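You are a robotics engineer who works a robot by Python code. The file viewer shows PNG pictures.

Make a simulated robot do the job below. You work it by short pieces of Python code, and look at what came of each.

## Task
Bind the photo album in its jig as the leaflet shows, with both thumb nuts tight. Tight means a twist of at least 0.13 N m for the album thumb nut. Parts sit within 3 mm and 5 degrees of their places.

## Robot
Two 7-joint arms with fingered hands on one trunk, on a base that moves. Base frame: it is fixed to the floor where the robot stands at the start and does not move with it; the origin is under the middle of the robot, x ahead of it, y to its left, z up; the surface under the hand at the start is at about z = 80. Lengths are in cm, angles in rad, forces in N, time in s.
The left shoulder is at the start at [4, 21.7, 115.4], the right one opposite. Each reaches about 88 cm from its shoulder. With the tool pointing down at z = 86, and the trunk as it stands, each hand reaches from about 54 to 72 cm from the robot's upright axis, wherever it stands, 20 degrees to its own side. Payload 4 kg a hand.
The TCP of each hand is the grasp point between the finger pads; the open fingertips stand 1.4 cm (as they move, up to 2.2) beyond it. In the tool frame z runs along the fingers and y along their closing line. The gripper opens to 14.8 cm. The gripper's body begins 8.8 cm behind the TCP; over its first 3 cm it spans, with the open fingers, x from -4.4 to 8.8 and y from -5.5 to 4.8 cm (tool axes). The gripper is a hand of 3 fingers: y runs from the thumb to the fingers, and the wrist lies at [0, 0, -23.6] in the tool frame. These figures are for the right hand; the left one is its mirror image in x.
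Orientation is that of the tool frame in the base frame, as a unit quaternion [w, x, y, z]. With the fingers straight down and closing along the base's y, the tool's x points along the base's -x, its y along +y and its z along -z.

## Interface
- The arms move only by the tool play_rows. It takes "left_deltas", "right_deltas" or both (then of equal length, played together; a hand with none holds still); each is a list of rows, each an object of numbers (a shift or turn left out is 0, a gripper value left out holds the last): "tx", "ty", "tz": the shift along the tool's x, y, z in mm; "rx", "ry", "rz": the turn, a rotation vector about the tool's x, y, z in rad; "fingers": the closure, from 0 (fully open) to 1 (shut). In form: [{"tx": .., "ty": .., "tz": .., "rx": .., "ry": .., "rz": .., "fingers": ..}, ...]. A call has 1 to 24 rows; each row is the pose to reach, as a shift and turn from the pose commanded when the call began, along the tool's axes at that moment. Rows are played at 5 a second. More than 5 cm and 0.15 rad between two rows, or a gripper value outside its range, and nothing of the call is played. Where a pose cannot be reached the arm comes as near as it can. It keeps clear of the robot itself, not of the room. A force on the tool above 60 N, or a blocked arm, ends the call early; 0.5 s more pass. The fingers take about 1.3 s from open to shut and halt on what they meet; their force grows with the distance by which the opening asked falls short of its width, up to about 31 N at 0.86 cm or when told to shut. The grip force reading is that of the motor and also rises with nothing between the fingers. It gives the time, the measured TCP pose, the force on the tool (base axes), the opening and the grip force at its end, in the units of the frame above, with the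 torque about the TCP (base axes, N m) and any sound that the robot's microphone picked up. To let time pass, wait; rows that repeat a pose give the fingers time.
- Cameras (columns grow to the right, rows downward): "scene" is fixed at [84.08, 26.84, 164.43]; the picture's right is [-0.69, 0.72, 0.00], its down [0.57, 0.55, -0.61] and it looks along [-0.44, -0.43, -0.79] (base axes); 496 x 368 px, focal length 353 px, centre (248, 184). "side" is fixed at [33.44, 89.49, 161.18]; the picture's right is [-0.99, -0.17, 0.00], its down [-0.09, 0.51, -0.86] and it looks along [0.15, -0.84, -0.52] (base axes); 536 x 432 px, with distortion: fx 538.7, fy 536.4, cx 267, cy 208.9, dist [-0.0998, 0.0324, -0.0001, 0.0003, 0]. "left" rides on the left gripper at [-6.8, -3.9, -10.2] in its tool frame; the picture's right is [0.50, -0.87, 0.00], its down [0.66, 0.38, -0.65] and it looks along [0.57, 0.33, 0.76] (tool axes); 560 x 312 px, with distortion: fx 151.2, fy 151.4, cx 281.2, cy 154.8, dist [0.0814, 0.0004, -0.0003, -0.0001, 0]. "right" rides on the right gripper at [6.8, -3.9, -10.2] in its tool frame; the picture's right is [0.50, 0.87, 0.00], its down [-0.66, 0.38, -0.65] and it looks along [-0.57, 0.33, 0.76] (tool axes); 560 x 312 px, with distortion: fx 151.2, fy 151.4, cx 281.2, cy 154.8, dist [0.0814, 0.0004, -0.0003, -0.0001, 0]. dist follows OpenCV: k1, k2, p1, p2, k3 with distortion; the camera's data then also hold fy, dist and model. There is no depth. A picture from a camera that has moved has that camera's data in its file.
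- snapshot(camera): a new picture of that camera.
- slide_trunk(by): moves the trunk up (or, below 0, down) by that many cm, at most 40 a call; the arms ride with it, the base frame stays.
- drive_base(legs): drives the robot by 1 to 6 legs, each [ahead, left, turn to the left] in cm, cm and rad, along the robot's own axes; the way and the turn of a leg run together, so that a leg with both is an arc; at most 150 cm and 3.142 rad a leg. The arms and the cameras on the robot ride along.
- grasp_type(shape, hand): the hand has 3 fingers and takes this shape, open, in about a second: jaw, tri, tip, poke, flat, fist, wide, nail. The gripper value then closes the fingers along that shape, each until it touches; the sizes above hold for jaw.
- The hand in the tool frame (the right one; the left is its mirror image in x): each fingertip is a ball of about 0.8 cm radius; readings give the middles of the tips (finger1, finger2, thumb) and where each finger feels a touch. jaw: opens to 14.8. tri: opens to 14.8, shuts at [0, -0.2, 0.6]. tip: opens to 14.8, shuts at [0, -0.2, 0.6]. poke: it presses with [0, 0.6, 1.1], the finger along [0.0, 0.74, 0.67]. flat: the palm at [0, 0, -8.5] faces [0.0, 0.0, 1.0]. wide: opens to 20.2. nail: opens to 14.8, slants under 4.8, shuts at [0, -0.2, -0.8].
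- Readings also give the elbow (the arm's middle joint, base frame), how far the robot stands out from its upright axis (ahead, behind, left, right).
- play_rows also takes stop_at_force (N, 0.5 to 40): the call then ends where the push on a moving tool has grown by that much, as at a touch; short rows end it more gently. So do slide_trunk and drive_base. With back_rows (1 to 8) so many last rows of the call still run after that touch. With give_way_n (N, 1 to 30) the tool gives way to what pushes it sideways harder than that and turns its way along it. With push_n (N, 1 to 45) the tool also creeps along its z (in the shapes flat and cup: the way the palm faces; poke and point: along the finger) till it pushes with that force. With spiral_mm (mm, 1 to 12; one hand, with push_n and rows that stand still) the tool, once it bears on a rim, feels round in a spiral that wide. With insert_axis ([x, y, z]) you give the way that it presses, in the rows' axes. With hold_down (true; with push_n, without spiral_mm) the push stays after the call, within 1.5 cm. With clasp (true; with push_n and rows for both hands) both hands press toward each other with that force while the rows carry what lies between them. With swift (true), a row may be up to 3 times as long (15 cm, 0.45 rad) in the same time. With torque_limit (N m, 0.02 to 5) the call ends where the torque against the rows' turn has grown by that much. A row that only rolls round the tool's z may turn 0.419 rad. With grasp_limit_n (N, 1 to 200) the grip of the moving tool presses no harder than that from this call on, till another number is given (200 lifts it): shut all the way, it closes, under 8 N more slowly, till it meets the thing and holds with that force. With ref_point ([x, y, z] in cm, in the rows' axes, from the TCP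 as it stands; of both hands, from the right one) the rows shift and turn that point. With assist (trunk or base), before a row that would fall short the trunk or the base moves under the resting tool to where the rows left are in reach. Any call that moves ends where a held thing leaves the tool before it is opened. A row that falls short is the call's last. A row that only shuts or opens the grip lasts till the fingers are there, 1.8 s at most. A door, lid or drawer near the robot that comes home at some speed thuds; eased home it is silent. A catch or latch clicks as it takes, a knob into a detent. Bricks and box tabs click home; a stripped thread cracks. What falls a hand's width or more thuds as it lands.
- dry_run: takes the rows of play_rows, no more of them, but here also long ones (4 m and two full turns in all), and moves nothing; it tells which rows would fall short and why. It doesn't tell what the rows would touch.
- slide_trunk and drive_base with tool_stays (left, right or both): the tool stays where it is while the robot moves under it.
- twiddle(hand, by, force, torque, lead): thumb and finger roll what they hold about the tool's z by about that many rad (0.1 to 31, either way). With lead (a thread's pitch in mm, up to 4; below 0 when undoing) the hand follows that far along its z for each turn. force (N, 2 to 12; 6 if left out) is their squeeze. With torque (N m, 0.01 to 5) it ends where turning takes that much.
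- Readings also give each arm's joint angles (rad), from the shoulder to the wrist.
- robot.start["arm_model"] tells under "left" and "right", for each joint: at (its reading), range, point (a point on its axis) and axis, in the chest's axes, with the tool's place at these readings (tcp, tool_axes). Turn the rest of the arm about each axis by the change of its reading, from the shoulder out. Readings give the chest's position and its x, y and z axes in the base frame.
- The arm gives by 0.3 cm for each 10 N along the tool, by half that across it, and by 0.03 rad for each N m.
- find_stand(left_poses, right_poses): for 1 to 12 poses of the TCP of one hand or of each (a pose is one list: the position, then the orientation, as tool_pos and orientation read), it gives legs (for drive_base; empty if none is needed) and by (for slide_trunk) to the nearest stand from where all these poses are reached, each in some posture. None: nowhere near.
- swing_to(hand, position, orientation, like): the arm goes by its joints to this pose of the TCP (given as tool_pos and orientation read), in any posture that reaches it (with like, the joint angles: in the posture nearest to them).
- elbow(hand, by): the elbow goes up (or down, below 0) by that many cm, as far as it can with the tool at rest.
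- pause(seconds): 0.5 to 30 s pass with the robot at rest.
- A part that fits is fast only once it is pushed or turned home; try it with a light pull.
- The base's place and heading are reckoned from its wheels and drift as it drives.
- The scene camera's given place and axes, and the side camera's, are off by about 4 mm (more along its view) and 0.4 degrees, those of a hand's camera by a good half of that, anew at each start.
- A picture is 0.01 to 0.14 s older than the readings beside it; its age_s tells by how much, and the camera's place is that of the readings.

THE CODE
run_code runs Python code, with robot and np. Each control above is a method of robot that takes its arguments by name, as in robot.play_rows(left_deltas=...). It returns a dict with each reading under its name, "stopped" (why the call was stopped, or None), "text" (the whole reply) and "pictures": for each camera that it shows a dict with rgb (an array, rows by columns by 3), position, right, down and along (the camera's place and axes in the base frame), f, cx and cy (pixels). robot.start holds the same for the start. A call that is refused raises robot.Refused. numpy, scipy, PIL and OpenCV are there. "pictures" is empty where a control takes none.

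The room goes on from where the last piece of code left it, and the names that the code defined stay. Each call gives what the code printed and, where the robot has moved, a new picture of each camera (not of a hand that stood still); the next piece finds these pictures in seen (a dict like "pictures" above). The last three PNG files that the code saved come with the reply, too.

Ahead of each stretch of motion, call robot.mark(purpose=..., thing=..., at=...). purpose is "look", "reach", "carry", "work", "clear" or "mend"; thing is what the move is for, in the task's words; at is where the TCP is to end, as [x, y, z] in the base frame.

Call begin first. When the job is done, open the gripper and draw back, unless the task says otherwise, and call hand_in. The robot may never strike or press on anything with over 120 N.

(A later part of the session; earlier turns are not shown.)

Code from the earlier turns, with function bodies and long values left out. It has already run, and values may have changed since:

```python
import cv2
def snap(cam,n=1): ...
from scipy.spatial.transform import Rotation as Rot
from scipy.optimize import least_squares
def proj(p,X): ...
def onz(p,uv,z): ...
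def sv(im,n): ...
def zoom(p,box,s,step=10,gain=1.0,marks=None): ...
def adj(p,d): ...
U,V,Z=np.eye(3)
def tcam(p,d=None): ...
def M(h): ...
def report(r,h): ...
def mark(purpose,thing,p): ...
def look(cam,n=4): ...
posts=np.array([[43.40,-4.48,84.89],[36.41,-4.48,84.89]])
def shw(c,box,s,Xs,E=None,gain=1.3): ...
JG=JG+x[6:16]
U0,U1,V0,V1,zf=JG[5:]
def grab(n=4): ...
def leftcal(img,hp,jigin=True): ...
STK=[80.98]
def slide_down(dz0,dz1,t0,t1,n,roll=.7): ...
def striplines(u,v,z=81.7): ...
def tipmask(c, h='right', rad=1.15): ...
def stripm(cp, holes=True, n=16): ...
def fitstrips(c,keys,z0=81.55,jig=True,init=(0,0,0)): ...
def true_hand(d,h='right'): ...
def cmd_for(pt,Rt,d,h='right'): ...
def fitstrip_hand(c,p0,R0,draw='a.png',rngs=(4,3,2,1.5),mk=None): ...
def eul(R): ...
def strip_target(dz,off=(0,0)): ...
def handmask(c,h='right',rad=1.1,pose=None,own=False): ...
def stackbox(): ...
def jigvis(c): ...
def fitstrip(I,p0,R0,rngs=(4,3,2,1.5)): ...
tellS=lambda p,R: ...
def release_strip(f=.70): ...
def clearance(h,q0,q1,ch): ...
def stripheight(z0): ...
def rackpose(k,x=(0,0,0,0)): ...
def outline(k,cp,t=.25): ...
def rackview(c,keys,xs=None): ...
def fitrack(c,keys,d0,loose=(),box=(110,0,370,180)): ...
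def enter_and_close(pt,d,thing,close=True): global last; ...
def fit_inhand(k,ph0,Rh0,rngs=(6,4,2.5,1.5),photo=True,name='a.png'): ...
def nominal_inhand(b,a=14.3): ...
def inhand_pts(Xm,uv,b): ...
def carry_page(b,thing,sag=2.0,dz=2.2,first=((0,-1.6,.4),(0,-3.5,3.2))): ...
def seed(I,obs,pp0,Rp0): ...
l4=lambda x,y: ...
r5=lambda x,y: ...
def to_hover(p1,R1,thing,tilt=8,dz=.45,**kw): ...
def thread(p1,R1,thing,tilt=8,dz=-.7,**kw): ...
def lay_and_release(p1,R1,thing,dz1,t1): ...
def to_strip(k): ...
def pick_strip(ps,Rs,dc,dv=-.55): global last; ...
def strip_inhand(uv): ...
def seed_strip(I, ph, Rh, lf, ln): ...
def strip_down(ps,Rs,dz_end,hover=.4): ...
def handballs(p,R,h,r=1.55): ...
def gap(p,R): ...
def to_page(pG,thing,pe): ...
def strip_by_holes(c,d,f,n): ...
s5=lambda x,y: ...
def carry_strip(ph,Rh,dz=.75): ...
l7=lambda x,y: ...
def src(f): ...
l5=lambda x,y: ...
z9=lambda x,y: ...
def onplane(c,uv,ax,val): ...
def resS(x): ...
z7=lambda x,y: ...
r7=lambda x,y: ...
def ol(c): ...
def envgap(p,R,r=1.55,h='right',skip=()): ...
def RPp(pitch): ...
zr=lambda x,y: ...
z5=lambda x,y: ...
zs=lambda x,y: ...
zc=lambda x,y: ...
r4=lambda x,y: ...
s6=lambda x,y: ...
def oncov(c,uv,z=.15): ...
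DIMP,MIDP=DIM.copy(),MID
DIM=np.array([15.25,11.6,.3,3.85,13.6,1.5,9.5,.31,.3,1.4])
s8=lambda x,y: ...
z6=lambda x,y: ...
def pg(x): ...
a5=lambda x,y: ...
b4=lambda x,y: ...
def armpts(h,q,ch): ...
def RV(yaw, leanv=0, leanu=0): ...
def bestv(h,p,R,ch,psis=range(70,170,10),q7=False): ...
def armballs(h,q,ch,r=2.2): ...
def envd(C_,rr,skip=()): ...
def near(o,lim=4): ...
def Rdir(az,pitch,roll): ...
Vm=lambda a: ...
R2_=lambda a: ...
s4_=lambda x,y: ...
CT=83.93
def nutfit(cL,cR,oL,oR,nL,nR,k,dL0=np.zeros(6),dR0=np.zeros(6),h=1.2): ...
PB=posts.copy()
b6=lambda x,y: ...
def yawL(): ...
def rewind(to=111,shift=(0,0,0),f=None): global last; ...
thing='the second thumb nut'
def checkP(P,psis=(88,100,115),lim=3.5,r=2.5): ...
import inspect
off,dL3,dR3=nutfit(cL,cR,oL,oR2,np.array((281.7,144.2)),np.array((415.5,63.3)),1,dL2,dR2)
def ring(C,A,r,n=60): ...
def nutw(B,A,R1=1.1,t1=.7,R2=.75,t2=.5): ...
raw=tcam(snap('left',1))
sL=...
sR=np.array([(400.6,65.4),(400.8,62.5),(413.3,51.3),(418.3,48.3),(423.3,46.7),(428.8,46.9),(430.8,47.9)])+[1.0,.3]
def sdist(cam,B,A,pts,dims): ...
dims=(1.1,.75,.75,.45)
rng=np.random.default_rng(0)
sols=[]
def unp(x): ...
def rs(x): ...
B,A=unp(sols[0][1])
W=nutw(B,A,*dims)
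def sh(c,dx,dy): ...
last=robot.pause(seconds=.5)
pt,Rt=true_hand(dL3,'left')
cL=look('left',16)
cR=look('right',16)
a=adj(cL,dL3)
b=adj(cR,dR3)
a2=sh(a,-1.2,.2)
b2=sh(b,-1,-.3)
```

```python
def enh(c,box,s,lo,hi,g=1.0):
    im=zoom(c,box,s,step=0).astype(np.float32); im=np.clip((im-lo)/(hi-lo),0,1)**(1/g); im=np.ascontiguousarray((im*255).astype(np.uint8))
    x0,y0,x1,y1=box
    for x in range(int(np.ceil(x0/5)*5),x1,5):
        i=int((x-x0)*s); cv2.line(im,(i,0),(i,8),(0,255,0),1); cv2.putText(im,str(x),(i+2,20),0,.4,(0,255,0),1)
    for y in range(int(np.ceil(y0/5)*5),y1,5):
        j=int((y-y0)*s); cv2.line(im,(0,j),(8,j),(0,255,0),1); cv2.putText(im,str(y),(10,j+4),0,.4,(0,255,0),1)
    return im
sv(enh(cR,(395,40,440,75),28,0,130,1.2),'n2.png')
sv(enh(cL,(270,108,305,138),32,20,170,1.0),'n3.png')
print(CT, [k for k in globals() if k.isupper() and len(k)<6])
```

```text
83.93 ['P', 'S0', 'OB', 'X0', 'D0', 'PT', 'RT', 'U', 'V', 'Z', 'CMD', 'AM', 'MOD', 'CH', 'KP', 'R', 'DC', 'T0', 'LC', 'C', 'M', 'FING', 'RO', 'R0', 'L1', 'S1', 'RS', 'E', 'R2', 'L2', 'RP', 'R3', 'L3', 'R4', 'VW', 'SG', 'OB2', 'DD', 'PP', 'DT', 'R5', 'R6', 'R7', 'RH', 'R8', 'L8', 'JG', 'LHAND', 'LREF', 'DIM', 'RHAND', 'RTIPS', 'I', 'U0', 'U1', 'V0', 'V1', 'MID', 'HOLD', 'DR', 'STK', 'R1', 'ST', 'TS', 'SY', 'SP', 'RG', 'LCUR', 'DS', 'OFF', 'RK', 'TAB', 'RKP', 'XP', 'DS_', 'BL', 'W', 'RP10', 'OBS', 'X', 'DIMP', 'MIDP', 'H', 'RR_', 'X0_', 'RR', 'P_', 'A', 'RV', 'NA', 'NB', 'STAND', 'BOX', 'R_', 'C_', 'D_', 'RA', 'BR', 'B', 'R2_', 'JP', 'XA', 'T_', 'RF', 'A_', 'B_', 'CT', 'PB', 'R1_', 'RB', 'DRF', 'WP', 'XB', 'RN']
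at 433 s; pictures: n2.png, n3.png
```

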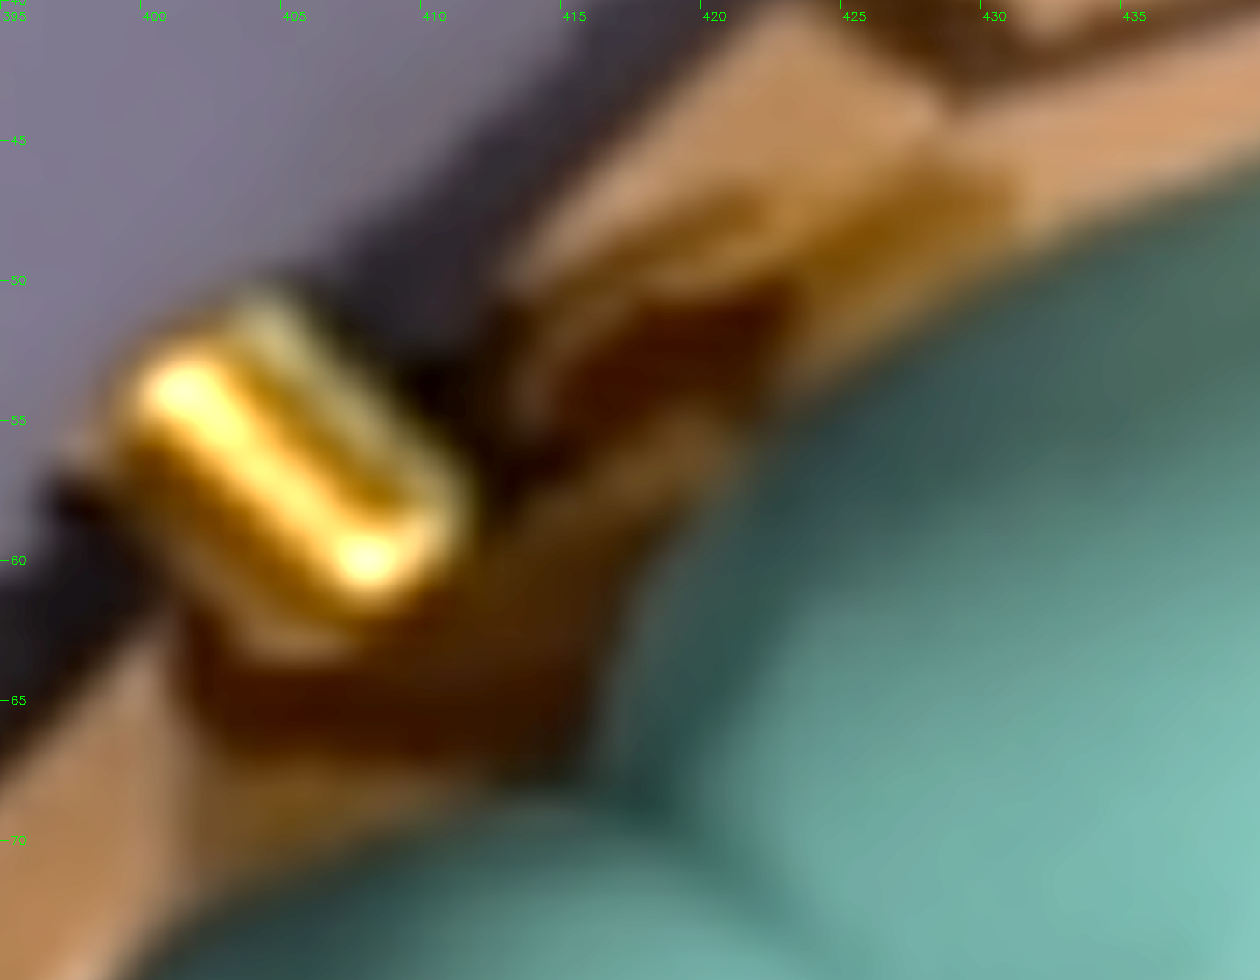

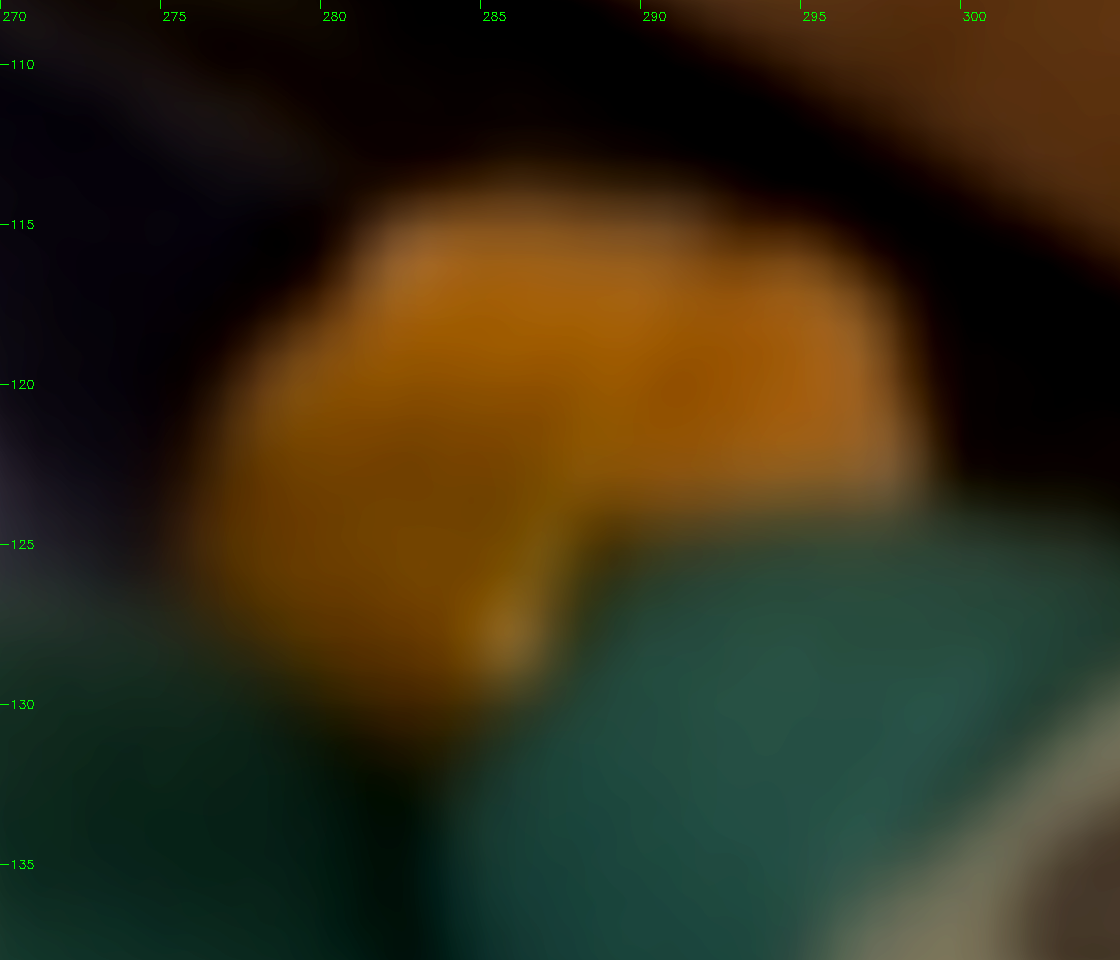

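```python
topL=np.array([(292,115),(290,118.5),(288.5,122),(286,128.3),(295,115),(297.5,117),(299,122)])
sL=np.array([(282,114.5),(286,113.7),(290,114),(275.5,124),(277,120),(279.5,117.5)])
undR=np.array([(401,63),(402.5,66.5),(408,67.2),(431,46.3)])
sR=np.array([(401.3,70),(413,50),(421,46.5),(428,45.5)])
def rd(cam,Rg_,pts):
    h=cv2.convexHull(proj(cam,Rg_).astype(np.float32)); return np.array([cv2.pointPolygonTest(h,(float(p[0]),float(p[1])),True) for p in pts])
def rs(x):
    B,A=unp(x); d=(1.1,x[6],x[7],x[8]); W=nutw(B,A,*d)
    return np.r_[rd(a2,W[3],topL),sdist(a2,B,A,sL,d),rd(b2,W[2],undR),sdist(b2,B,A,sR,d),.5*(proj(b2,B[None])[0]-(418.3,52.7)),np.linalg.norm(x[3:6])-1,(x[6]-.75)/.1,(x[7]-.75)/.1,(x[8]-.45)/.1,(x[6]+x[8]-1.22)/.05]
sols=[]
for i in range(12):
    A=np.array([.7,.5,.5])+rng.normal(size=3)*.3; A/=np.linalg.norm(A)
    s=least_squares(rs,np.r_[posts[1]+[.3,1,.0]+rng.normal(size=3)*.3,A,.75,.75,.45],jac=lambda x:np.array([(rs(x+e*.01)-rs(x-e*.01))/.02 for e in np.eye(9)]).T,max_nfev=60)
    sols.append((s.cost,s.x))
sols.sort(key=lambda s:s[0])
for c0,x in sols[:8]:
    B,A=unp(x); print(round(c0,2),(B-posts[1]).round(2),A.round(2),x[6:].round(2))
x=sols[0][1]; print(rs(x).round(1)); B,A=unp(x); Wn=nutw(B,A,1.1,*x[6:])
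allp=np.vstack(Wn[:4]); print('min',allp.min(0).round(2),'max',allp.max(0).round(2)); print('lowest',allp[allp[:,2].argmin()].round(2), [r[r[:,2].argmin()].round(2) for r in Wn[:4]])
sv(np.hstack([shw(b2,(390,35,440,80),14,Wn,gain=1.9),shw(a2,(262,102,312,147),14,Wn,gain=1.5)]),'n3.png')
print(DIM,U0,U1,V0,V1,STK,DIMP)
```

```text
8.36 [-0.32  0.89 -0.28] [0.62 0.53 0.59] [0.79 0.79 0.42]
8.36 [-0.32  0.89 -0.28] [0.62 0.53 0.59] [0.79 0.79 0.42]
8.36 [-0.32  0.89 -0.28] [0.62 0.53 0.59] [0.79 0.79 0.42]
8.36 [-0.32  0.89 -0.28] [0.62 0.53 0.59] [0.79 0.79 0.42]
8.36 [-0.32  0.89 -0.28] [0.62 0.53 0.59] [0.79 0.79 0.42]
8.36 [-0.32  0.89 -0.28] [0.62 0.53 0.59] [0.79 0.79 0.42]
8.36 [-0.32  0.89 -0.28] [0.62 0.53 0.59] [0.79 0.79 0.42]
8.36 [-0.32  0.89 -0.28] [0.62 0.53 0.59] [0.79 0.79 0.42]
[-1.   0.2  0.7  0.1 -0.3  0.2  0.4 -1.7 -0.4 -0.4 -1.2 -1.3 -0.9 -0.7 -0.2  0.1  0.8 -1.   0.2  0.8  2.   0.5 -0.5  0.   0.4  0.4 -0.3 -0.3]
min [35.47 -4.3  83.96] max [37.7  -2.02 86.2 ]
lowest [36.87 -2.98 83.96] [array([36.46, -3.31, 83.97]), array([36.72, -3.09, 84.21]), array([36.87, -2.98, 83.96]), array([37.35, -2.57, 84.42])]
[15.25 11.6   0.3   3.85 13.6   1.5   9.5   0.31  0.3   1.4 ] 32.64794241679542 47.17709728382372 -1.5961041225679922 -21.591657184242262 [83.95] [15.   11.    0.25  3.85 13.6   1.5   9.5   0.31  0.3   1.1 ]
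at 433 s; pictures: n3.png
```

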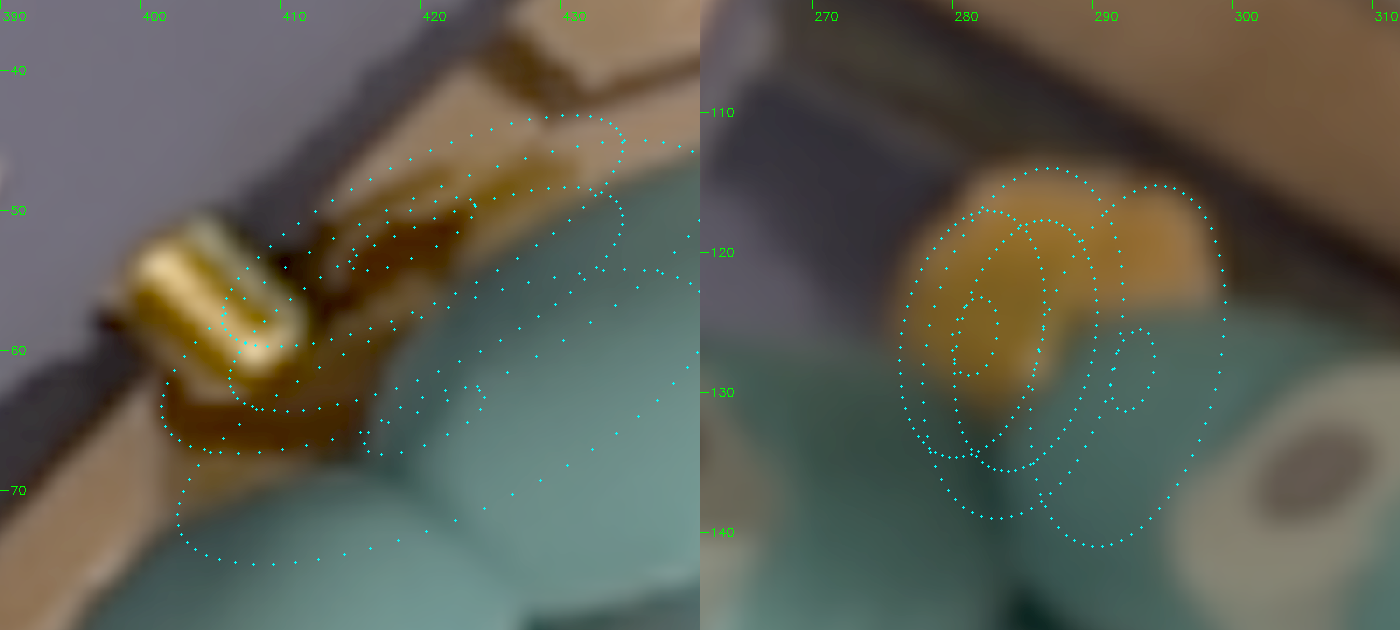

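```python
def ballring(cam,C,r=.8):
    d=np.array(C)-cam['position']; L=np.linalg.norm(d); d/=L
    return ring(np.array(C)-d*r*r/L,d,r*np.sqrt(1-r*r/L/L),40)
pl,Rl=M('left'); tipsT=np.array(last['left_fingertips']); 
tips=tipsT@Rt.T+pt
edge=np.array([(u,-4.48+1.4,CT) for u in np.arange(34.1,46,.2)]); edge2=np.array([(34.1,v,CT) for v in np.arange(-12,-3.08,.2)])
sv(np.hstack([shw(b2,(380,10,470,110),8,[ballring(b2,t) for t in tips]+[edge,edge2],gain=1.7),shw(a2,(245,85,330,185),8,[ballring(a2,t) for t in tips]+[edge,edge2],gain=1.7)]),'n3.png')
try:
    import mujoco; print('mujoco',mujoco.__version__)
except Exception as e: print(e)
try:
    import numba; print('numba')
except Exception as e: print(e)
```

```text
mujoco 3.10.0
No module named 'numba'
at 433 s; pictures: n3.png
```

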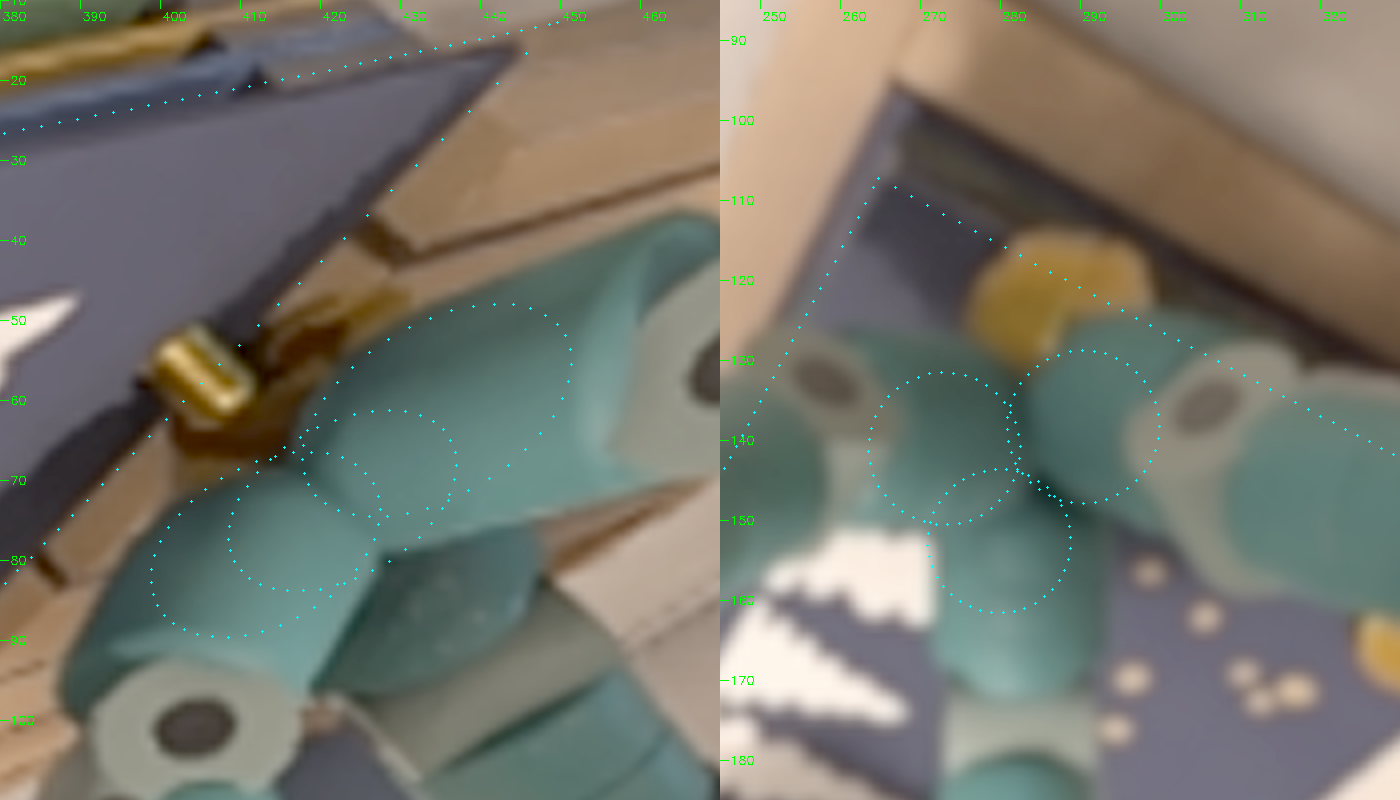

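```python
def sdcyl(P,C,A,R,h):
    d=P-C; z=d@A; r=np.linalg.norm(d-z[:,None]*A,axis=1); q=np.c_[r-R,np.abs(z)-h/2]
    return np.minimum(q.max(1),0)+np.linalg.norm(np.maximum(q,0),axis=1)
def sdnut(P,B,A,R1,t1,R2,t2): return np.minimum(sdcyl(P,B+A*(t2+t1/2),A,R1,t1),sdcyl(P,B+A*t2/2,A,R2,t2))
ve=-4.48+1.38
def gaps(B,A,d,dt):
    T=tips+dt; ctr=T.mean(0); g=[]
    for t in T:
        o=t-ctr; o[2]=0; o/=np.linalg.norm(o); seg=t+np.linspace(0,2,11)[:,None]*(o*.87+Z*.5)
        g.append(sdnut(seg,B,A,*d).min()-.8)
    g.append(sdnut(PB[1]+np.linspace(0,.9,10)[:,None]*Z,B,A,*d).min()-.25)
    P=np.vstack(nutw(B,A,*d)[:4]); q=np.c_[P[:,1]-ve,P[:,2]-CT]; g.append((np.minimum(q.max(1),0)+np.linalg.norm(np.maximum(q,0),axis=1)).min())
    return np.array(g)
def rs(x):
    B,A=unp(x); d=(x[9],x[6],x[7],x[8]); W=nutw(B,A,*d); aa=sh(a2,*x[10:12]); bb=sh(b2,*x[12:14]); dt=x[14:17]
    g=gaps(B,A,d,dt)
    return np.r_[rd(aa,W[3],topL)/.7,sdist(aa,B,A,sL,d)/.7,rd(bb,W[2],undR),sdist(bb,B,A,sR,d),.5*(proj(bb,B[None])[0]-(418.3,52.7)),np.linalg.norm(x[3:6])-1,(x[6]-.75)/.1,(x[7]-.72)/.12,(x[8]-.45)/.1,(x[6]+x[8]-1.2)/.05,(x[9]-1.08)/.04,x[10:12]/1.2,x[12:14]/.6,dt/.1,np.minimum(g+.03,0)/.04]
sols=[]
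for i in range(6):
    A=np.array([.62,.53,.59])+rng.normal(size=3)*.15; A/=np.linalg.norm(A)
    s=least_squares(rs,np.r_[posts[1]+[.1,1.3,.0]+rng.normal(size=3)*.2,A,.75,.75,.45,1.1,np.zeros(7)],jac=lambda x:np.array([(rs(x+e*.01)-rs(x-e*.01))/.02 for e in np.eye(17)]).T,max_nfev=40)
    sols.append((s.cost,s.x))
sols.sort(key=lambda s:s[0])
for c0,x in sols[:8]:
    B,A=unp(x); print(round(c0,2),(B-posts[1]).round(2),A.round(2),x[6:].round(2),gaps(B,A,(x[9],*x[6:9]),x[14:17]).round(2))
x=sols[0][1]; print(rs(x).round(1)); B,A=unp(x); Wn=nutw(B,A,x[9],*x[6:9])
print([r[r[:,2].argmin()].round(2) for r in Wn[:4]],'com',(B+A*.68).round(2))
sv(np.hstack([shw(sh(b2,*x[12:14]),(390,35,440,80),14,Wn,gain=1.9),shw(sh(a2,*x[10:12]),(262,102,312,147),14,Wn,gain=1.5)]),'n3.png')
```

```text
16.37 [-0.35  0.89 -0.39] [0.66 0.43 0.61] [ 0.72  0.78  0.46  1.08 -0.11 -1.38  0.01  0.86  0.24  0.15  0.22] [-0.02  0.44 -0.09 -0.05 -0.04]
16.37 [-0.35  0.89 -0.39] [0.66 0.43 0.61] [ 0.72  0.78  0.46  1.08 -0.1  -1.39  0.01  0.86  0.23  0.15  0.22] [-0.02  0.44 -0.09 -0.05 -0.04]
16.37 [-0.35  0.89 -0.39] [0.66 0.43 0.61] [ 0.72  0.78  0.46  1.08 -0.11 -1.39  0.01  0.86  0.24  0.15  0.22] [-0.02  0.44 -0.09 -0.05 -0.04]
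16.84 [-0.37  0.84 -0.39] [0.66 0.45 0.6 ] [ 0.77  0.73  0.43  1.09 -0.08 -1.38  0.16  1.    0.23  0.16  0.23] [-0.03  0.42 -0.09 -0.04 -0.03]
16.84 [-0.37  0.84 -0.39] [0.66 0.45 0.6 ] [ 0.77  0.73  0.43  1.09 -0.08 -1.38  0.16  1.    0.23  0.16  0.23] [-0.03  0.42 -0.09 -0.04 -0.03]
17.31 [-0.37  0.84 -0.39] [0.66 0.45 0.6 ] [ 0.77  0.72  0.44  1.09 -0.05 -1.4   0.15  1.01  0.23  0.16  0.23] [-0.03  0.42 -0.09 -0.04 -0.03]
[-1.5  0.3  1.3  1.1 -0.1  0.4 -0.4 -1.2  0.3  0.7 -0.9 -0.7  0.3 -0.1 -0.6 -0.9 -1.2  0.1  0.2  0.4  1.3  0.3 -0.7  0.  -0.3  0.5  0.1 -0.4  0.  -0.1 -1.2
  0.   1.4  2.4  1.5  2.2  0.   0.  -1.4 -0.4 -0.2]
[array([36.46, -3.32, 83.89]), array([36.76, -3.12, 84.17]), array([36.91, -3.01, 83.93]), array([37.39, -2.7 , 84.37])] com [36.51 -3.29 84.92]
at 433 s; pictures: n3.png
```

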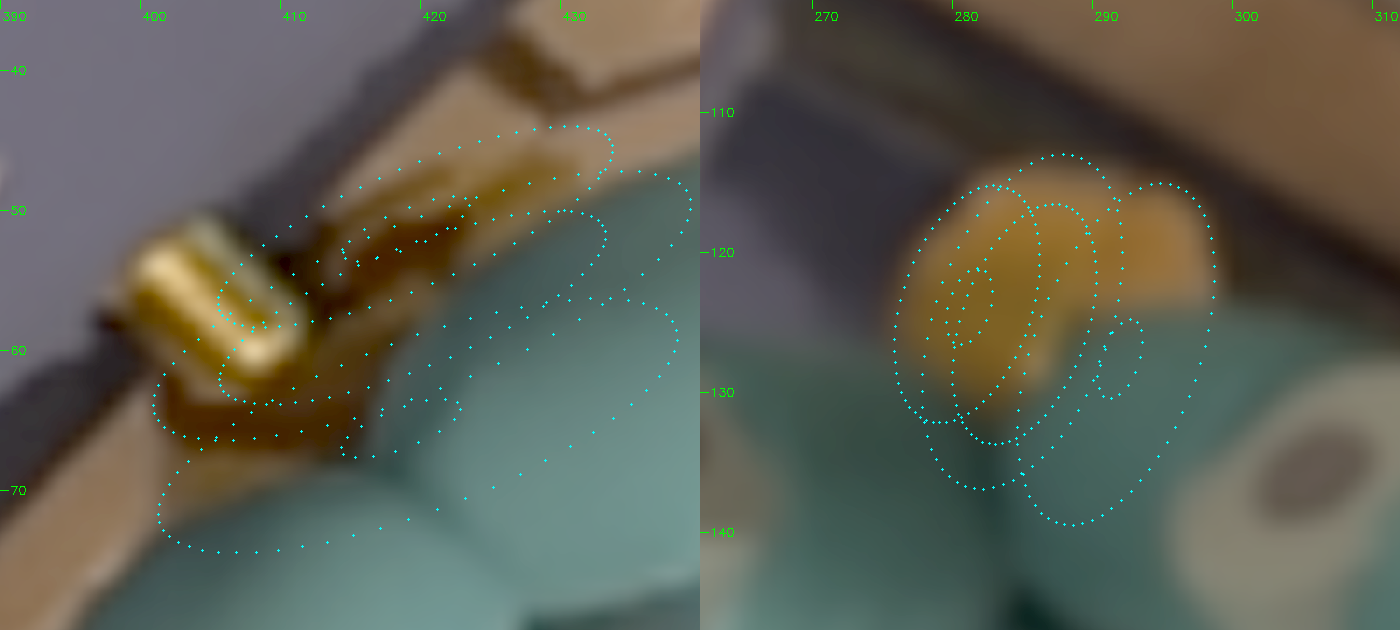

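```python
def ray(cam,uv):
    X=onz(cam,np.array([uv],float),85.0)[0]; d=X-cam['position']; return cam['position'],d/np.linalg.norm(d)
ctr=pt.copy()
for cam,uv,k in [(a2,(257.5,133),0),(a2,(306,136),2),(b2,(466,54),0),(b2,(404,101),1)]:
    o=tips[k]-ctr; o=Rt@np.array([(-.866,.5,0),(.866,.5,0),(0,-1,0)][k]); n=np.cross(o,Z); c0,d=ray(cam,uv); sgn=np.sign((c0-tips[k])@n)
    t=((tips[k]+sgn*.85*n-c0)@n)/(d@n); X=c0+t*d-tips[k]; print(k,'out',(X@o).round(2),'up',X[2].round(2))
import time,os; print(os.cpu_count())
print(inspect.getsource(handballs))
```

```text
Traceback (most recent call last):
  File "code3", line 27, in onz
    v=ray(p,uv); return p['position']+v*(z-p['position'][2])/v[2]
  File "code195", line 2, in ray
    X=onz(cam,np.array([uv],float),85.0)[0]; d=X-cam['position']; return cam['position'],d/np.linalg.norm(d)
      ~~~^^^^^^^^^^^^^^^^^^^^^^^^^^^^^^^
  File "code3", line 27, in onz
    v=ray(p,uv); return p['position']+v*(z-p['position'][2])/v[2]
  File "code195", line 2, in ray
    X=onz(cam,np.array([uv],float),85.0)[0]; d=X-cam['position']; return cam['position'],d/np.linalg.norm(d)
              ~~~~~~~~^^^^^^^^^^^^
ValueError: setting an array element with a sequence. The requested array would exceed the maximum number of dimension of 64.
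at 433 s; pictures: none, as the robot has not moved
```

```python
import linecache
exec(''.join(linecache.getlines('code3')[17:25]))
for cam,uv,k in [(a2,(257.5,133),0),(a2,(306,136),2),(b2,(466,54),0),(b2,(404,101),1)]:
    o=Rt@np.array([(-.866,.5,0),(.866,.5,0),(0,-1,0)][k]); n=np.cross(o,Z); c0=cam['position']; d=ray(cam,uv); sgn=np.sign((c0-tips[k])@n)
    t=((tips[k]+sgn*.85*n-c0)@n)/(d@n); X=c0+t*d-tips[k]; print(k,'out',(X@o).round(2),'up',X[2].round(2))
import time; print(os.cpu_count())
```

```text
0 out 1.68 up 1.19
2 out 1.54 up 1.86
0 out 1.36 up 1.13
1 out 2.0 up 1.44
2
at 433 s; pictures: none, as the robot has not moved
```

```python
import mujoco as mj
ORG=np.array([posts[1][0],posts[1][1],posts[1][2]])
OUT=[Rt@np.array(e) for e in [(-.866,.5,0),(.866,.5,0),(0,-1,0)]]
def mkmodel(mu,muf,ve_,d,up=1.35):
    s=lambda v:' '.join('%.5f'%(a/100) for a in v)
    def box(lo,hi): lo=np.array(lo)-ORG; hi=np.array(hi)-ORG; return f'<geom type="box" pos="{s((lo+hi)/2)}" size="{s((hi-lo)/2)}"/>'
    R1,t1,R2,t2=d
    f=''.join(f'''<body name="f{k}" gravcomp="1"><inertial pos="0 0 0" mass=".05" diaginertia="1e-5 1e-5 1e-5"/>'''+''.join(f'<joint name="j{k}{i}" type="slide" axis="{ax}" damping="25"/>' for i,ax in enumerate(['1 0 0','0 1 0','0 0 1']))+f'''<geom type="capsule" size=".008" fromto="0 0 0 {s(OUT[k]*1.6+Z*up)}" friction="{muf} .002 .0001" priority="1" condim="4" contype="2" conaffinity="1" solref=".008 1"/></body>''' for k in range(3))
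    act=''.join(f'<position joint="j{k}{i}" kp="900" forcerange="-10 10"/>' for k in range(3) for i in range(3))
    return mj.MjModel.from_xml_string(f'''<mujoco><option timestep=".001" integrator="implicitfast" cone="elliptic" impratio="5"/><default><geom friction="{mu} .001 .00005" solref=".003 1" solimp=".97 .99 .001"/></default><worldbody>
    {box((34.3,-18,CT-.3),(45.6,ve_,CT))}{box((34.5,-18,80.87),(45.4,ve_-.25,CT-.3))}{box((32.65,-21.6,80),(47.18,-1.6,80.87))}<geom type="plane" size="1 1 .1" pos="0 0 {(80-ORG[2])/100}"/>
    <geom type="cylinder" size=".0025 .01" pos="0 0 -.01"/>
    <body name="n"><freejoint/><geom type="cylinder" size="{s((R1,t1/2))}" pos="{s((0,0,t2+t1/2))}" density="8000"/><geom type="cylinder" size="{s((R2,t2/2))}" pos="{s((0,0,t2/2))}" density="7500"/></body>{f}</worldbody><actuator>{act}</actuator></mujoco>''')
def qA(A):
    r=np.cross(Z,A); q=Rot.from_rotvec(r/np.linalg.norm(r)*np.arccos(A[2])).as_quat(); return np.r_[q[3],q[:3]]
def state(D):
    q=D.qpos[3:7]; A=Rot.from_quat(np.r_[q[1:],q[0]]).apply(Z); return D.qpos[:3]*100,A
ENS=[]; t0=time.time(); n=0
while time.time()-t0<25 and len(ENS)<40:
    n+=1; par=(rng.uniform(.3,.8),rng.uniform(.8,1.5),-3.1+rng.normal()*.08,(1.08,.75,.76,.45),rng.uniform(1.2,1.8))
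    B0=np.array([-.34,.9,-.38])+rng.normal(size=3)*.1; A0=np.array([.65,.46,.6])+rng.normal(size=3)*.1; A0/=np.linalg.norm(A0)
    T0_=tips-ORG+np.array([.12,.08,.15])+rng.normal(size=3)*.12+rng.normal(size=(3,3))*.06
    m=mkmodel(*par); D=mj.MjData(m); D.qpos[:3]=B0/100; D.qpos[3:7]=qA(A0); D.qpos[7:]=T0_.ravel()/100; D.ctrl[:]=T0_.ravel()/100
    for i in range(250): mj.mj_step(m,D); D.qvel[:6]*=.5; D.ctrl[:]=D.qpos[7:] if i<200 else D.ctrl
    D.ctrl[:]=D.qpos[7:]-np.tile([0,0,rng.uniform(0,.0003)],3)
    mj.mj_step(m,D,600); B1,A1=state(D); T1=D.qpos[7:].reshape(3,3)*100
    if np.linalg.norm(B1-[-.34,.9,-.38])<.3 and A1@[.65,.46,.6]>.975 and np.abs(T1-(tips-ORG)).max()<.55 and np.abs(D.qvel[3:6]).max()<.3: ENS.append((m,D.qpos.copy(),D.ctrl.copy(),par))
print(n,len(ENS),time.time()-t0)
for m,q,c0,par in ENS[:40]:
    D=mj.MjData(m); D.qpos[:]=q; D.ctrl[:]=c0; mj.mj_forward(m,D); B1,A1=state(D)
    print(B1.round(2),A1.round(2),(q[13:16]*100).round(2),sorted({(int(c.geom1),int(c.geom2)) for c in D.contact}))
```

```text
88 40 5.447948455810547
[-0.38  0.96 -0.38] [0.68 0.35 0.64] [0.9  1.36 1.17] [(6, 0), (7, 5), (9, 5)]
[-0.36  0.91 -0.43] [0.51 0.47 0.72] [0.74 1.08 1.45] [(6, 0), (7, 5), (9, 5)]
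[-0.5   0.93 -0.42] [0.52 0.48 0.71] [0.7  1.11 1.43] [(6, 0), (7, 5)]
[-0.54  1.   -0.39] [0.61 0.43 0.66] [0.84 0.96 1.39] [(6, 0), (7, 5), (9, 5)]
[-0.21  0.93 -0.44] [0.52 0.44 0.73] [0.54 1.33 1.61] [(6, 0), (7, 5)]
[-0.32  0.96 -0.37] [0.72 0.31 0.62] [0.63 1.14 1.66] [(6, 0), (9, 5)]
[-0.32  1.   -0.35] [0.7  0.4  0.59] [0.98 0.97 1.51] [(6, 0), (7, 5), (9, 5)]
[-0.29  0.93 -0.46] [0.51 0.42 0.75] [0.46 1.29 1.63] [(4, 6), (6, 0), (7, 5)]
[-0.43  0.9  -0.33] [0.67 0.48 0.57] [0.67 1.2  1.64] [(5, 0), (6, 0), (9, 5)]
[-0.26  0.95 -0.41] [0.61 0.39 0.69] [0.66 1.03 1.62] [(4, 6), (6, 0), (9, 5)]
[-0.43  0.94 -0.4 ] [0.61 0.4  0.68] [0.6  1.06 1.54] [(6, 0), (7, 5), (9, 5)]
[-0.44  1.04 -0.35] [0.56 0.57 0.6 ] [0.72 1.19 1.7 ] [(6, 0), (7, 5), (9, 5)]
[-0.47  0.89 -0.44] [0.56 0.38 0.73] [0.42 1.06 1.57] [(4, 6), (6, 0), (7, 5)]
[-0.42  0.9  -0.44] [0.54 0.42 0.73] [0.56 0.99 1.54] [(4, 6), (6, 0), (7, 5)]
[-0.39  0.94 -0.38] [0.71 0.28 0.65] [0.52 0.98 1.69] [(4, 5), (6, 0), (9, 5)]
[-0.42  0.96 -0.34] [0.72 0.39 0.57] [0.79 1.25 1.43] [(6, 0), (9, 5)]
[-0.34  1.02 -0.44] [0.6  0.32 0.73] [0.54 1.17 1.53] [(6, 0), (7, 5)]
[-0.5   0.98 -0.4 ] [0.65 0.34 0.68] [0.53 0.98 1.55] [(4, 5), (6, 0), (7, 5), (9, 5)]
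[-0.4   1.04 -0.41] [0.66 0.31 0.69] [0.62 1.18 1.47] [(6, 0), (7, 5), (9, 5)]
[-0.35  0.95 -0.42] [0.64 0.3  0.71] [0.77 1.36 1.21] [(6, 0), (7, 5), (9, 5)]
[-0.44  0.92 -0.36] [0.71 0.34 0.62] [0.82 1.42 1.16] [(6, 0), (9, 5)]
[-0.36  0.92 -0.38] [0.62 0.43 0.65] [0.65 1.32 1.45] [(6, 0), (7, 5), (9, 5)]
[-0.27  1.06 -0.47] [0.51 0.45 0.73] [0.68 1.03 1.62] [(6, 0), (7, 5), (9, 5)]
[-0.32  0.91 -0.41] [0.55 0.47 0.69] [0.51 1.14 1.67] [(4, 6), (6, 0), (7, 5), (9, 5)]
[-0.26  1.1  -0.34] [0.74 0.34 0.58] [0.99 1.14 1.49] [(5, 0), (6, 0), (9, 5)]
[-0.38  0.92 -0.41] [0.61 0.4  0.69] [0.7  1.12 1.43] [(4, 6), (6, 0), (7, 5), (9, 5)]
[-0.36  0.9  -0.41] [0.53 0.49 0.69] [0.84 1.11 1.43] [(6, 0), (7, 5)]
[-0.41  0.9  -0.44] [0.5  0.46 0.73] [0.66 1.03 1.48] [(6, 0), (7, 5)]
[-0.4   0.99 -0.39] [0.7  0.27 0.66] [0.49 1.13 1.65] [(4, 5), (6, 0), (9, 5)]
[-0.33  0.94 -0.4 ] [0.63 0.37 0.68] [0.71 0.94 1.57] [(4, 6), (6, 0), (7, 5), (9, 5)]
[-0.6   0.99 -0.34] [0.73 0.38 0.57] [0.79 0.97 1.41] [(4, 5), (6, 0), (7, 5), (9, 5)]
[-0.19  0.97 -0.42] [0.63 0.33 0.7 ] [0.62 1.16 1.62] [(4, 6), (6, 0), (7, 5), (9, 5)]
[-0.44  0.93 -0.39] [0.65 0.36 0.67] [0.83 1.12 1.26] [(6, 0), (7, 5), (9, 5)]
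[-0.52  0.97 -0.32] [0.69 0.48 0.55] [0.78 1.28 1.42] [(5, 0), (6, 0), (9, 5)]
[-0.44  0.95 -0.33] [0.71 0.43 0.55] [0.8  0.77 1.71] [(5, 0), (6, 0), (9, 5)]
[-0.38  0.99 -0.34] [0.74 0.35 0.58] [0.81 1.13 1.51] [(5, 0), (6, 0), (9, 5)]
[-0.46  1.09 -0.38] [0.72 0.27 0.64] [0.6  1.08 1.56] [(4, 5), (6, 0), (9, 5)]
[-0.45  1.03 -0.34] [0.76 0.29 0.58] [0.82 0.91 1.49] [(4, 5), (6, 0), (9, 5)]
[-0.38  0.95 -0.37] [0.7  0.32 0.63] [0.7  0.93 1.6 ] [(6, 0), (7, 5), (9, 5)]
[-0.41  0.98 -0.35] [0.67 0.44 0.6 ] [0.68 0.95 1.73] [(6, 0), (7, 5), (9, 5)]
at 433 s; pictures: none, as the robot has not moved
```

```python
from collections import Counter
def run(e,wps,ret=False):
    m,q,c0,par=e; D=mj.MjData(m); D.qpos[:]=q; D.ctrl[:]=c0; T=c0.reshape(3,3)*100; cen=T.mean(0); prev=np.zeros(5); Fm=0; log=[]
    for w,dur in wps:
        w=np.array(list(w)+[0]*(5-len(w)),float); n=int(dur/.02)
        for i in range(1,n+1):
            x=prev+(w-prev)*i/n; c_,s_=np.cos(x[3]),np.sin(x[3]); Rz=np.array([[c_,-s_,0],[s_,c_,0],[0,0,1]])
            D.ctrl[:]=((((T-cen)+np.array(OUT)*x[4])@Rz.T+cen+x[:3])/100).ravel(); mj.mj_step(m,D,20); Fm=max(Fm,np.linalg.norm(D.actuator_force.reshape(3,3).sum(0)))
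        prev=w; log.append(state(D))
    mj.mj_step(m,D,700); B1,A1=state(D); com=B1+A1*.7
    k=('cover' if com[2]>-1 else 'fell')+('-up' if A1[2]>.97 else '-down' if A1[2]<-.9 else '-lean' if A1[2]>.75 else '-side')
    if k=='cover-up' and B1[2]>-.3: k='onpost'
    return (k,com,Fm,log) if ret else (k,com,Fm)
def trial(name,wps,N=16):
    r=[run(e,wps) for e in ENS[:N]]; cu=np.array([c for k,c,f in r if k=='cover-up'])
    print(name,dict(Counter(k for k,c,f in r)),'F',round(np.median([f for k,c,f in r]),1),(cu[:,:2].mean(0).round(2),cu[:,:2].std(0).round(2)) if len(cu) else '')
t0=time.time()
trial('rise',[((0,0,2),1.5)])
trial('open',[((0,0,0,0,1.5),1),((0,0,2,0,1.5),.6)])
for ph in (150,180,210,240,270,300):
    dx,dy=np.cos(np.radians(ph)),np.sin(np.radians(ph))
    trial(f'dir{ph}',[((dx*2,dy*2,0),1.5),((dx*2,dy*2,1.5),.5)])
print(time.time()-t0)
```

```text
rise {'fell-side': 7, 'cover-up': 3, 'cover-side': 2, 'cover-lean': 4} F 0.7 (array([-0.48,  1.26]), array([0.04, 0.02]))
open {'fell-side': 10, 'cover-up': 2, 'fell-up': 1, 'cover-lean': 3} F 1.7 (array([-0.59,  1.23]), array([0.11, 0.04]))
dir150 {'fell-side': 8, 'fell-down': 5, 'cover-lean': 1, 'cover-up': 1, 'fell-up': 1} F 1.5 (array([-0.71,  1.24]), array([0., 0.]))
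dir180 {'cover-lean': 8, 'cover-up': 2, 'fell-side': 5, 'fell-down': 1} F 1.5 (array([-0.54,  1.22]), array([0.09, 0.04]))
dir210 {'cover-lean': 8, 'cover-up': 4, 'fell-down': 2, 'fell-side': 2} F 1.5 (array([-0.84,  1.04]), array([0.23, 0.16]))
dir240 {'fell-side': 5, 'fell-down': 2, 'cover-lean': 7, 'cover-side': 1, 'cover-up': 1} F 1.5 (array([-0.73,  1.14]), array([0., 0.]))
dir270 {'cover-lean': 6, 'fell-side': 6, 'cover-up': 1, 'fell-up': 1, 'cover-side': 1, 'fell-down': 1} F 1.5 (array([-0.53,  1.24]), array([0., 0.]))
dir300 {'fell-side': 8, 'cover-up': 2, 'cover-side': 2, 'cover-lean': 4} F 1.5 (array([-0.48,  1.25]), array([0.04, 0.03]))
18.6314594745636
at 433 s; pictures: none, as the robot has not moved
```

```python
from mujoco import rollout
for e in ENS: e[0].opt.timestep=.002; e[0].geom_solref[:7,0]=.005
OUTA=np.array(OUT)
def ctrls(c0,W,durs,err=None):
    T=c0.reshape(3,3)*100; cen=T.mean(0); W=np.vstack([np.zeros(5),W]); tt=np.r_[0,np.cumsum(durs)]; t=np.arange(0,tt[-1]+.5,.002)
    if err is not None: W=W.copy(); W[1:]+=err[:len(W)-1]
    X=np.stack([np.interp(t,tt,W[:,i]) for i in range(5)],1); Q=(T-cen)[None]+OUTA[None]*X[:,4,None,None]
    c_,s_=np.cos(X[:,3])[:,None],np.sin(X[:,3])[:,None]
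    Q=np.stack([c_*Q[...,0]-s_*Q[...,1],s_*Q[...,0]+c_*Q[...,1],Q[...,2]],-1)+cen+X[:,None,:3]
    return Q.reshape(len(t),9)/100
DATS={}
def batch(Ws,durs,idx,noise=.07):
    ms=[];st=[];cs=[]
    errs={i:rng.normal(size=(8,5))*[noise,noise,noise,.0,noise*.7] for i in idx}
    for W in Ws:
        for i in idx:
            m,q,c0,par=ENS[i]; ms.append(m); st.append(np.r_[0,q,np.zeros(m.nv)]); cs.append(ctrls(c0,W,durs,errs[i]))
    if 'd' not in DATS: DATS['d']=[mj.MjData(ms[0]) for _ in range(2)]
    cs=np.array(cs); S,_=rollout.rollout(ms,DATS['d'],np.array(st),cs)
    q=S[:,-1,4:8]; A=Rot.from_quat(np.c_[q[:,1:],q[:,0]]).apply(Z); com=S[:,-1,1:4]*100+A*.7
    defl=np.linalg.norm((S[:,::25,8:17]-cs[:,::25]).reshape(len(ms),-1,3,3),axis=-1).max((1,2))*100
    n=len(Ws); return com.reshape(n,-1,3),A.reshape(n,-1,3),defl.reshape(n,-1)
def cost(com,A,defl):
    on=com[...,2]>-1
    return np.where(on,.45*(A[...,2]<.97)+.3*(A[...,2]<.75)+.25*np.clip(com[...,1]-.6,0,1),1.6+.3*(A[...,2]<.97))+.8*np.clip(defl-.55,0,2)
def full(W): W=np.array(W,float).reshape(-1,5); return np.vstack([W,W[-1]+[0,0,1.5,0,.2]])
t0=time.time()
cands=[[(-.3,-.2,-.1,0,0),(-.8,-.5,-.3,0,0),(-1.8,-1,-.3,0,0)],[(0,.5,-.5,0,.6),(-.2,.9,-1,0,1.1),(-1.2,.3,-1,.6,1.1)],[(0,.3,-.4,0,.5),(-.4,.4,-.5,.3,.7),(-1.8,-.8,-.5,.5,.7)]]
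com,A_s,df=batch([full(c) for c in cands],[.5,.5,.7,.3],range(16)); print(cost(com,A_s,df).mean(1),(com[...,2]>-1).mean(1),time.time()-t0)
```

```text
[1.121 1.863 1.737] [0.562 0.    0.125] 2.256141424179077
at 433 s; pictures: none, as the robot has not moved
```

```python
durs=[.5,.5,.7,.3]
def clipW(W):
    W=W.reshape(-1,3,5).copy(); W[...,4]=np.clip(W[...,4],0,2); W[...,2]=np.clip(W[...,2],-1.2,1); return W.reshape(-1,15)
def cem(mu,sg,gens,n=40,k=8):
    for g in range(gens):
        X_=clipW(mu+sg*rng.normal(size=(n,15))); X_[0]=mu; idx=rng.choice(len(ENS),k,replace=False)
        com,A_s,df=batch([full(x) for x in X_],durs,idx); c_=cost(com,A_s,df).mean(1); o=np.argsort(c_)[:n//5]
        print(g,'mean',c_.mean().round(2),'mu',c_[0].round(2),'elite',c_[o].mean().round(2))
        mu=.25*mu+.75*X_[o].mean(0); sg=.6*sg+.4*X_[o].std(0)
    print(mu.reshape(3,5).round(2)); return mu,sg
t0=time.time()
mu1,sg1=cem(np.array([(-.2,-.1,-.1,0,0.1),(-.8,-.4,-.3,0,0.1),(-1.6,-1,-.3,0,0.1)]).ravel(),np.tile([.5,.5,.3,.4,.3],3),3)
print(time.time()-t0)
```

```text
0 mean 1.39 mu 0.89 elite 1.0
1 mean 1.19 mu 0.74 elite 0.64
2 mean 1.28 mu 0.78 elite 0.9
[[-0.45 -0.13 -0.1   0.22  0.11]
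 [-0.77 -0.51 -0.07  0.1   0.12]
 [-1.6  -0.96 -0.19  0.07  0.17]]
31.9439754486084
at 433 s; pictures: none, as the robot has not moved
```

```python
t0=time.time()
mu1,sg1=cem(mu1,sg1,5,n=40,k=10)
print(sg1.round(2),time.time()-t0)
```

```text
0 mean 0.84 mu 0.65 elite 0.53
1 mean 1.24 mu 0.96 elite 1.0
2 mean 1.11 mu 1.03 elite 0.74
3 mean 1.17 mu 1.49 elite 0.86
4 mean 1.09 mu 1.11 elite 0.75
[[-0.85 -0.17 -0.25  0.17  0.13]
 [-1.67 -0.27 -0.14  0.13  0.17]
 [-1.56 -1.25 -0.19  0.05  0.18]]
[0.45 0.21 0.13 0.27 0.06 0.41 0.29 0.16 0.15 0.12 0.38 0.21 0.17 0.15 0.12] 81.30270838737488
at 433 s; pictures: none, as the robot has not moved
```

```python
t0=time.time()
mu1,sg1=cem(mu1,sg1,5,n=40,k=10)
def ev(W,durs=durs,rep=2):
    r=[batch([full(W)],durs,range(len(ENS))) for _ in range(rep)]; com=np.vstack([x[0][0] for x in r]); A_s=np.vstack([x[1][0] for x in r]); df=np.concatenate([x[2][0] for x in r]); on=com[:,2]>-1; up=on&(A_s[:,2]>.97)
    print('on',on.mean().round(2),'up',up.mean().round(2),'lean',(on&~up&(A_s[:,2]>.75)).mean().round(2),'com',com[on].mean(0).round(2),com[on].std(0).round(2),'defl',df.mean().round(2),df.max().round(2))
ev(mu1); print(time.time()-t0)
```

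```text
0 mean 0.99 mu 1.15 elite 0.81
1 mean 0.93 mu 0.79 elite 0.69
2 mean 1.1 mu 0.96 elite 0.72
3 mean 0.84 mu 0.72 elite 0.61
4 mean 0.61 mu 0.29 elite 0.33
[[-0.82 -0.33 -0.39  0.14  0.15]
 [-1.87 -0.31 -0.26  0.17  0.18]
 [-1.3  -1.31 -0.09 -0.02  0.22]]
on 0.84 up 0.34 lean 0.5 com [-0.76  1.07 -0.15] [0.25 0.2  0.09] defl 0.31 0.84
139.40220546722412
at 433 s; pictures: none, as the robot has not moved
```

```python
cLa,cRa=cL,cR
last=robot.pause(seconds=1.0); report(last,'left'); print(last['left_fingertips'])
cL=look('left',16); cR=look('right',16)
sv(np.vstack([np.hstack([enh(cRa,(395,40,440,75),14,0,130,1.2),enh(cLa,(265,105,310,140),14,20,170,1.0)]),np.hstack([enh(cR,(395,40,440,75),14,0,130,1.2),enh(cL,(265,105,310,140),14,20,170,1.0)])]),'n3.png')
print([onz(a2,uv,80).round(1) for uv in [(215,5),(200,90),(172,200)]])
fails=np.zeros(len(ENS))
for r in range(4):
    com,A_s,df=batch([full(mu1)],durs,range(len(ENS))); fails+=com[0,:,2]<-1
for i,(m,q,c0,par) in enumerate(ENS):
    if fails[i]:
        D=mj.MjData(m); D.qpos[:]=q; B1,A1=state(D); print(i,fails[i],'com',(B1+.7*A1).round(2),'A',A1.round(2),'edge',round(par[2]+4.48,2),'mu',round(par[0],2),(q[7:16]*100).round(2))
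```

```text
left t 433.6 stopped None p [36.4  -4.   86.91] F [ 1.   0.1 -0.3] T [ 0.    0.   -0.01] w 1.28 grip 5.8 q [1.59, 0.279, -1.731, 1.843, -2.119, 1.689, 2.709]
    left_mean force : [-0.23, -0.04, -0.48]
    left_touch : [[-0.46, -0.01, 0.9], None, [-0.19, -0.66, 0.79]]
    right_mean force : [-0.36, 0.12, 1.05]
    right_touch : [None, None, [0.5, -1.36, 1.48]]
[[-0.58, 0.35, 0.29], [0.81, 0.4, 0.25], [-0.01, -1.01, 0.42]]
[array([28. ,  0.3, 80. ]), array([28.1, -6.6, 80. ]), array([ 28. , -29.8,  80. ])]
3 2.0 com [-0.11  1.31  0.07] A [0.61 0.43 0.66] edge 1.26 mu 0.31 [-0.33  0.16  1.59  0.66 -0.55  1.61  0.84  0.96  1.39]
4 4.0 com [0.15 1.24 0.07] A [0.52 0.44 0.73] edge 1.28 mu 0.54 [-0.74  0.27  1.41  0.51 -0.35  1.39  0.54  1.33  1.61]
7 4.0 com [0.07 1.23 0.07] A [0.51 0.42 0.75] edge 1.3 mu 0.53 [-0.74  0.28  1.5   0.22 -0.39  1.6   0.46  1.29  1.63]
14 3.0 com [0.1  1.14 0.07] A [0.71 0.28 0.65] edge 1.41 mu 0.32 [-0.66  0.14  1.6   0.34 -0.63  1.64  0.52  0.98  1.69]
15 1.0 com [0.08 1.24 0.06] A [0.72 0.39 0.57] edge 1.33 mu 0.37 [-0.37  0.49  1.8   0.66 -0.33  1.66  0.79  1.25  1.43]
22 4.0 com [0.09 1.37 0.04] A [0.51 0.45 0.73] edge 1.22 mu 0.72 [-0.46  0.28  1.5   0.65 -0.48  1.65  0.68  1.03  1.62]
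23 3.0 com [0.06 1.24 0.07] A [0.55 0.47 0.69] edge 1.36 mu 0.33 [-0.66  0.33  1.56  0.44 -0.53  1.5   0.51  1.14  1.67]
24 1.0 com [0.26 1.33 0.06] A [0.74 0.34 0.58] edge 1.45 mu 0.34 [-0.7   0.    1.05  0.71 -0.66  1.12  0.99  1.14  1.49]
25 1.0 com [0.05 1.2  0.07] A [0.61 0.4  0.69] edge 1.36 mu 0.32 [-0.58  0.16  1.52  0.44 -0.62  1.59  0.7   1.12  1.43]
32 2.0 com [0.02 1.19 0.07] A [0.65 0.36 0.67] edge 1.5 mu 0.33 [-0.72 -0.06  1.27  0.54 -0.63  1.44  0.83  1.12  1.26]
33 2.0 com [-0.04  1.3   0.06] A [0.69 0.48 0.55] edge 1.32 mu 0.3 [-0.49  0.19  1.57  0.61 -0.43  1.65  0.78  1.28  1.42]
38 1.0 com [0.11 1.18 0.07] A [0.7  0.32 0.63] edge 1.34 mu 0.38 [-0.57  0.08  1.43  0.73 -0.59  1.5   0.7   0.93  1.6 ]
at 434 s; pictures: scene, side, n3.png
```

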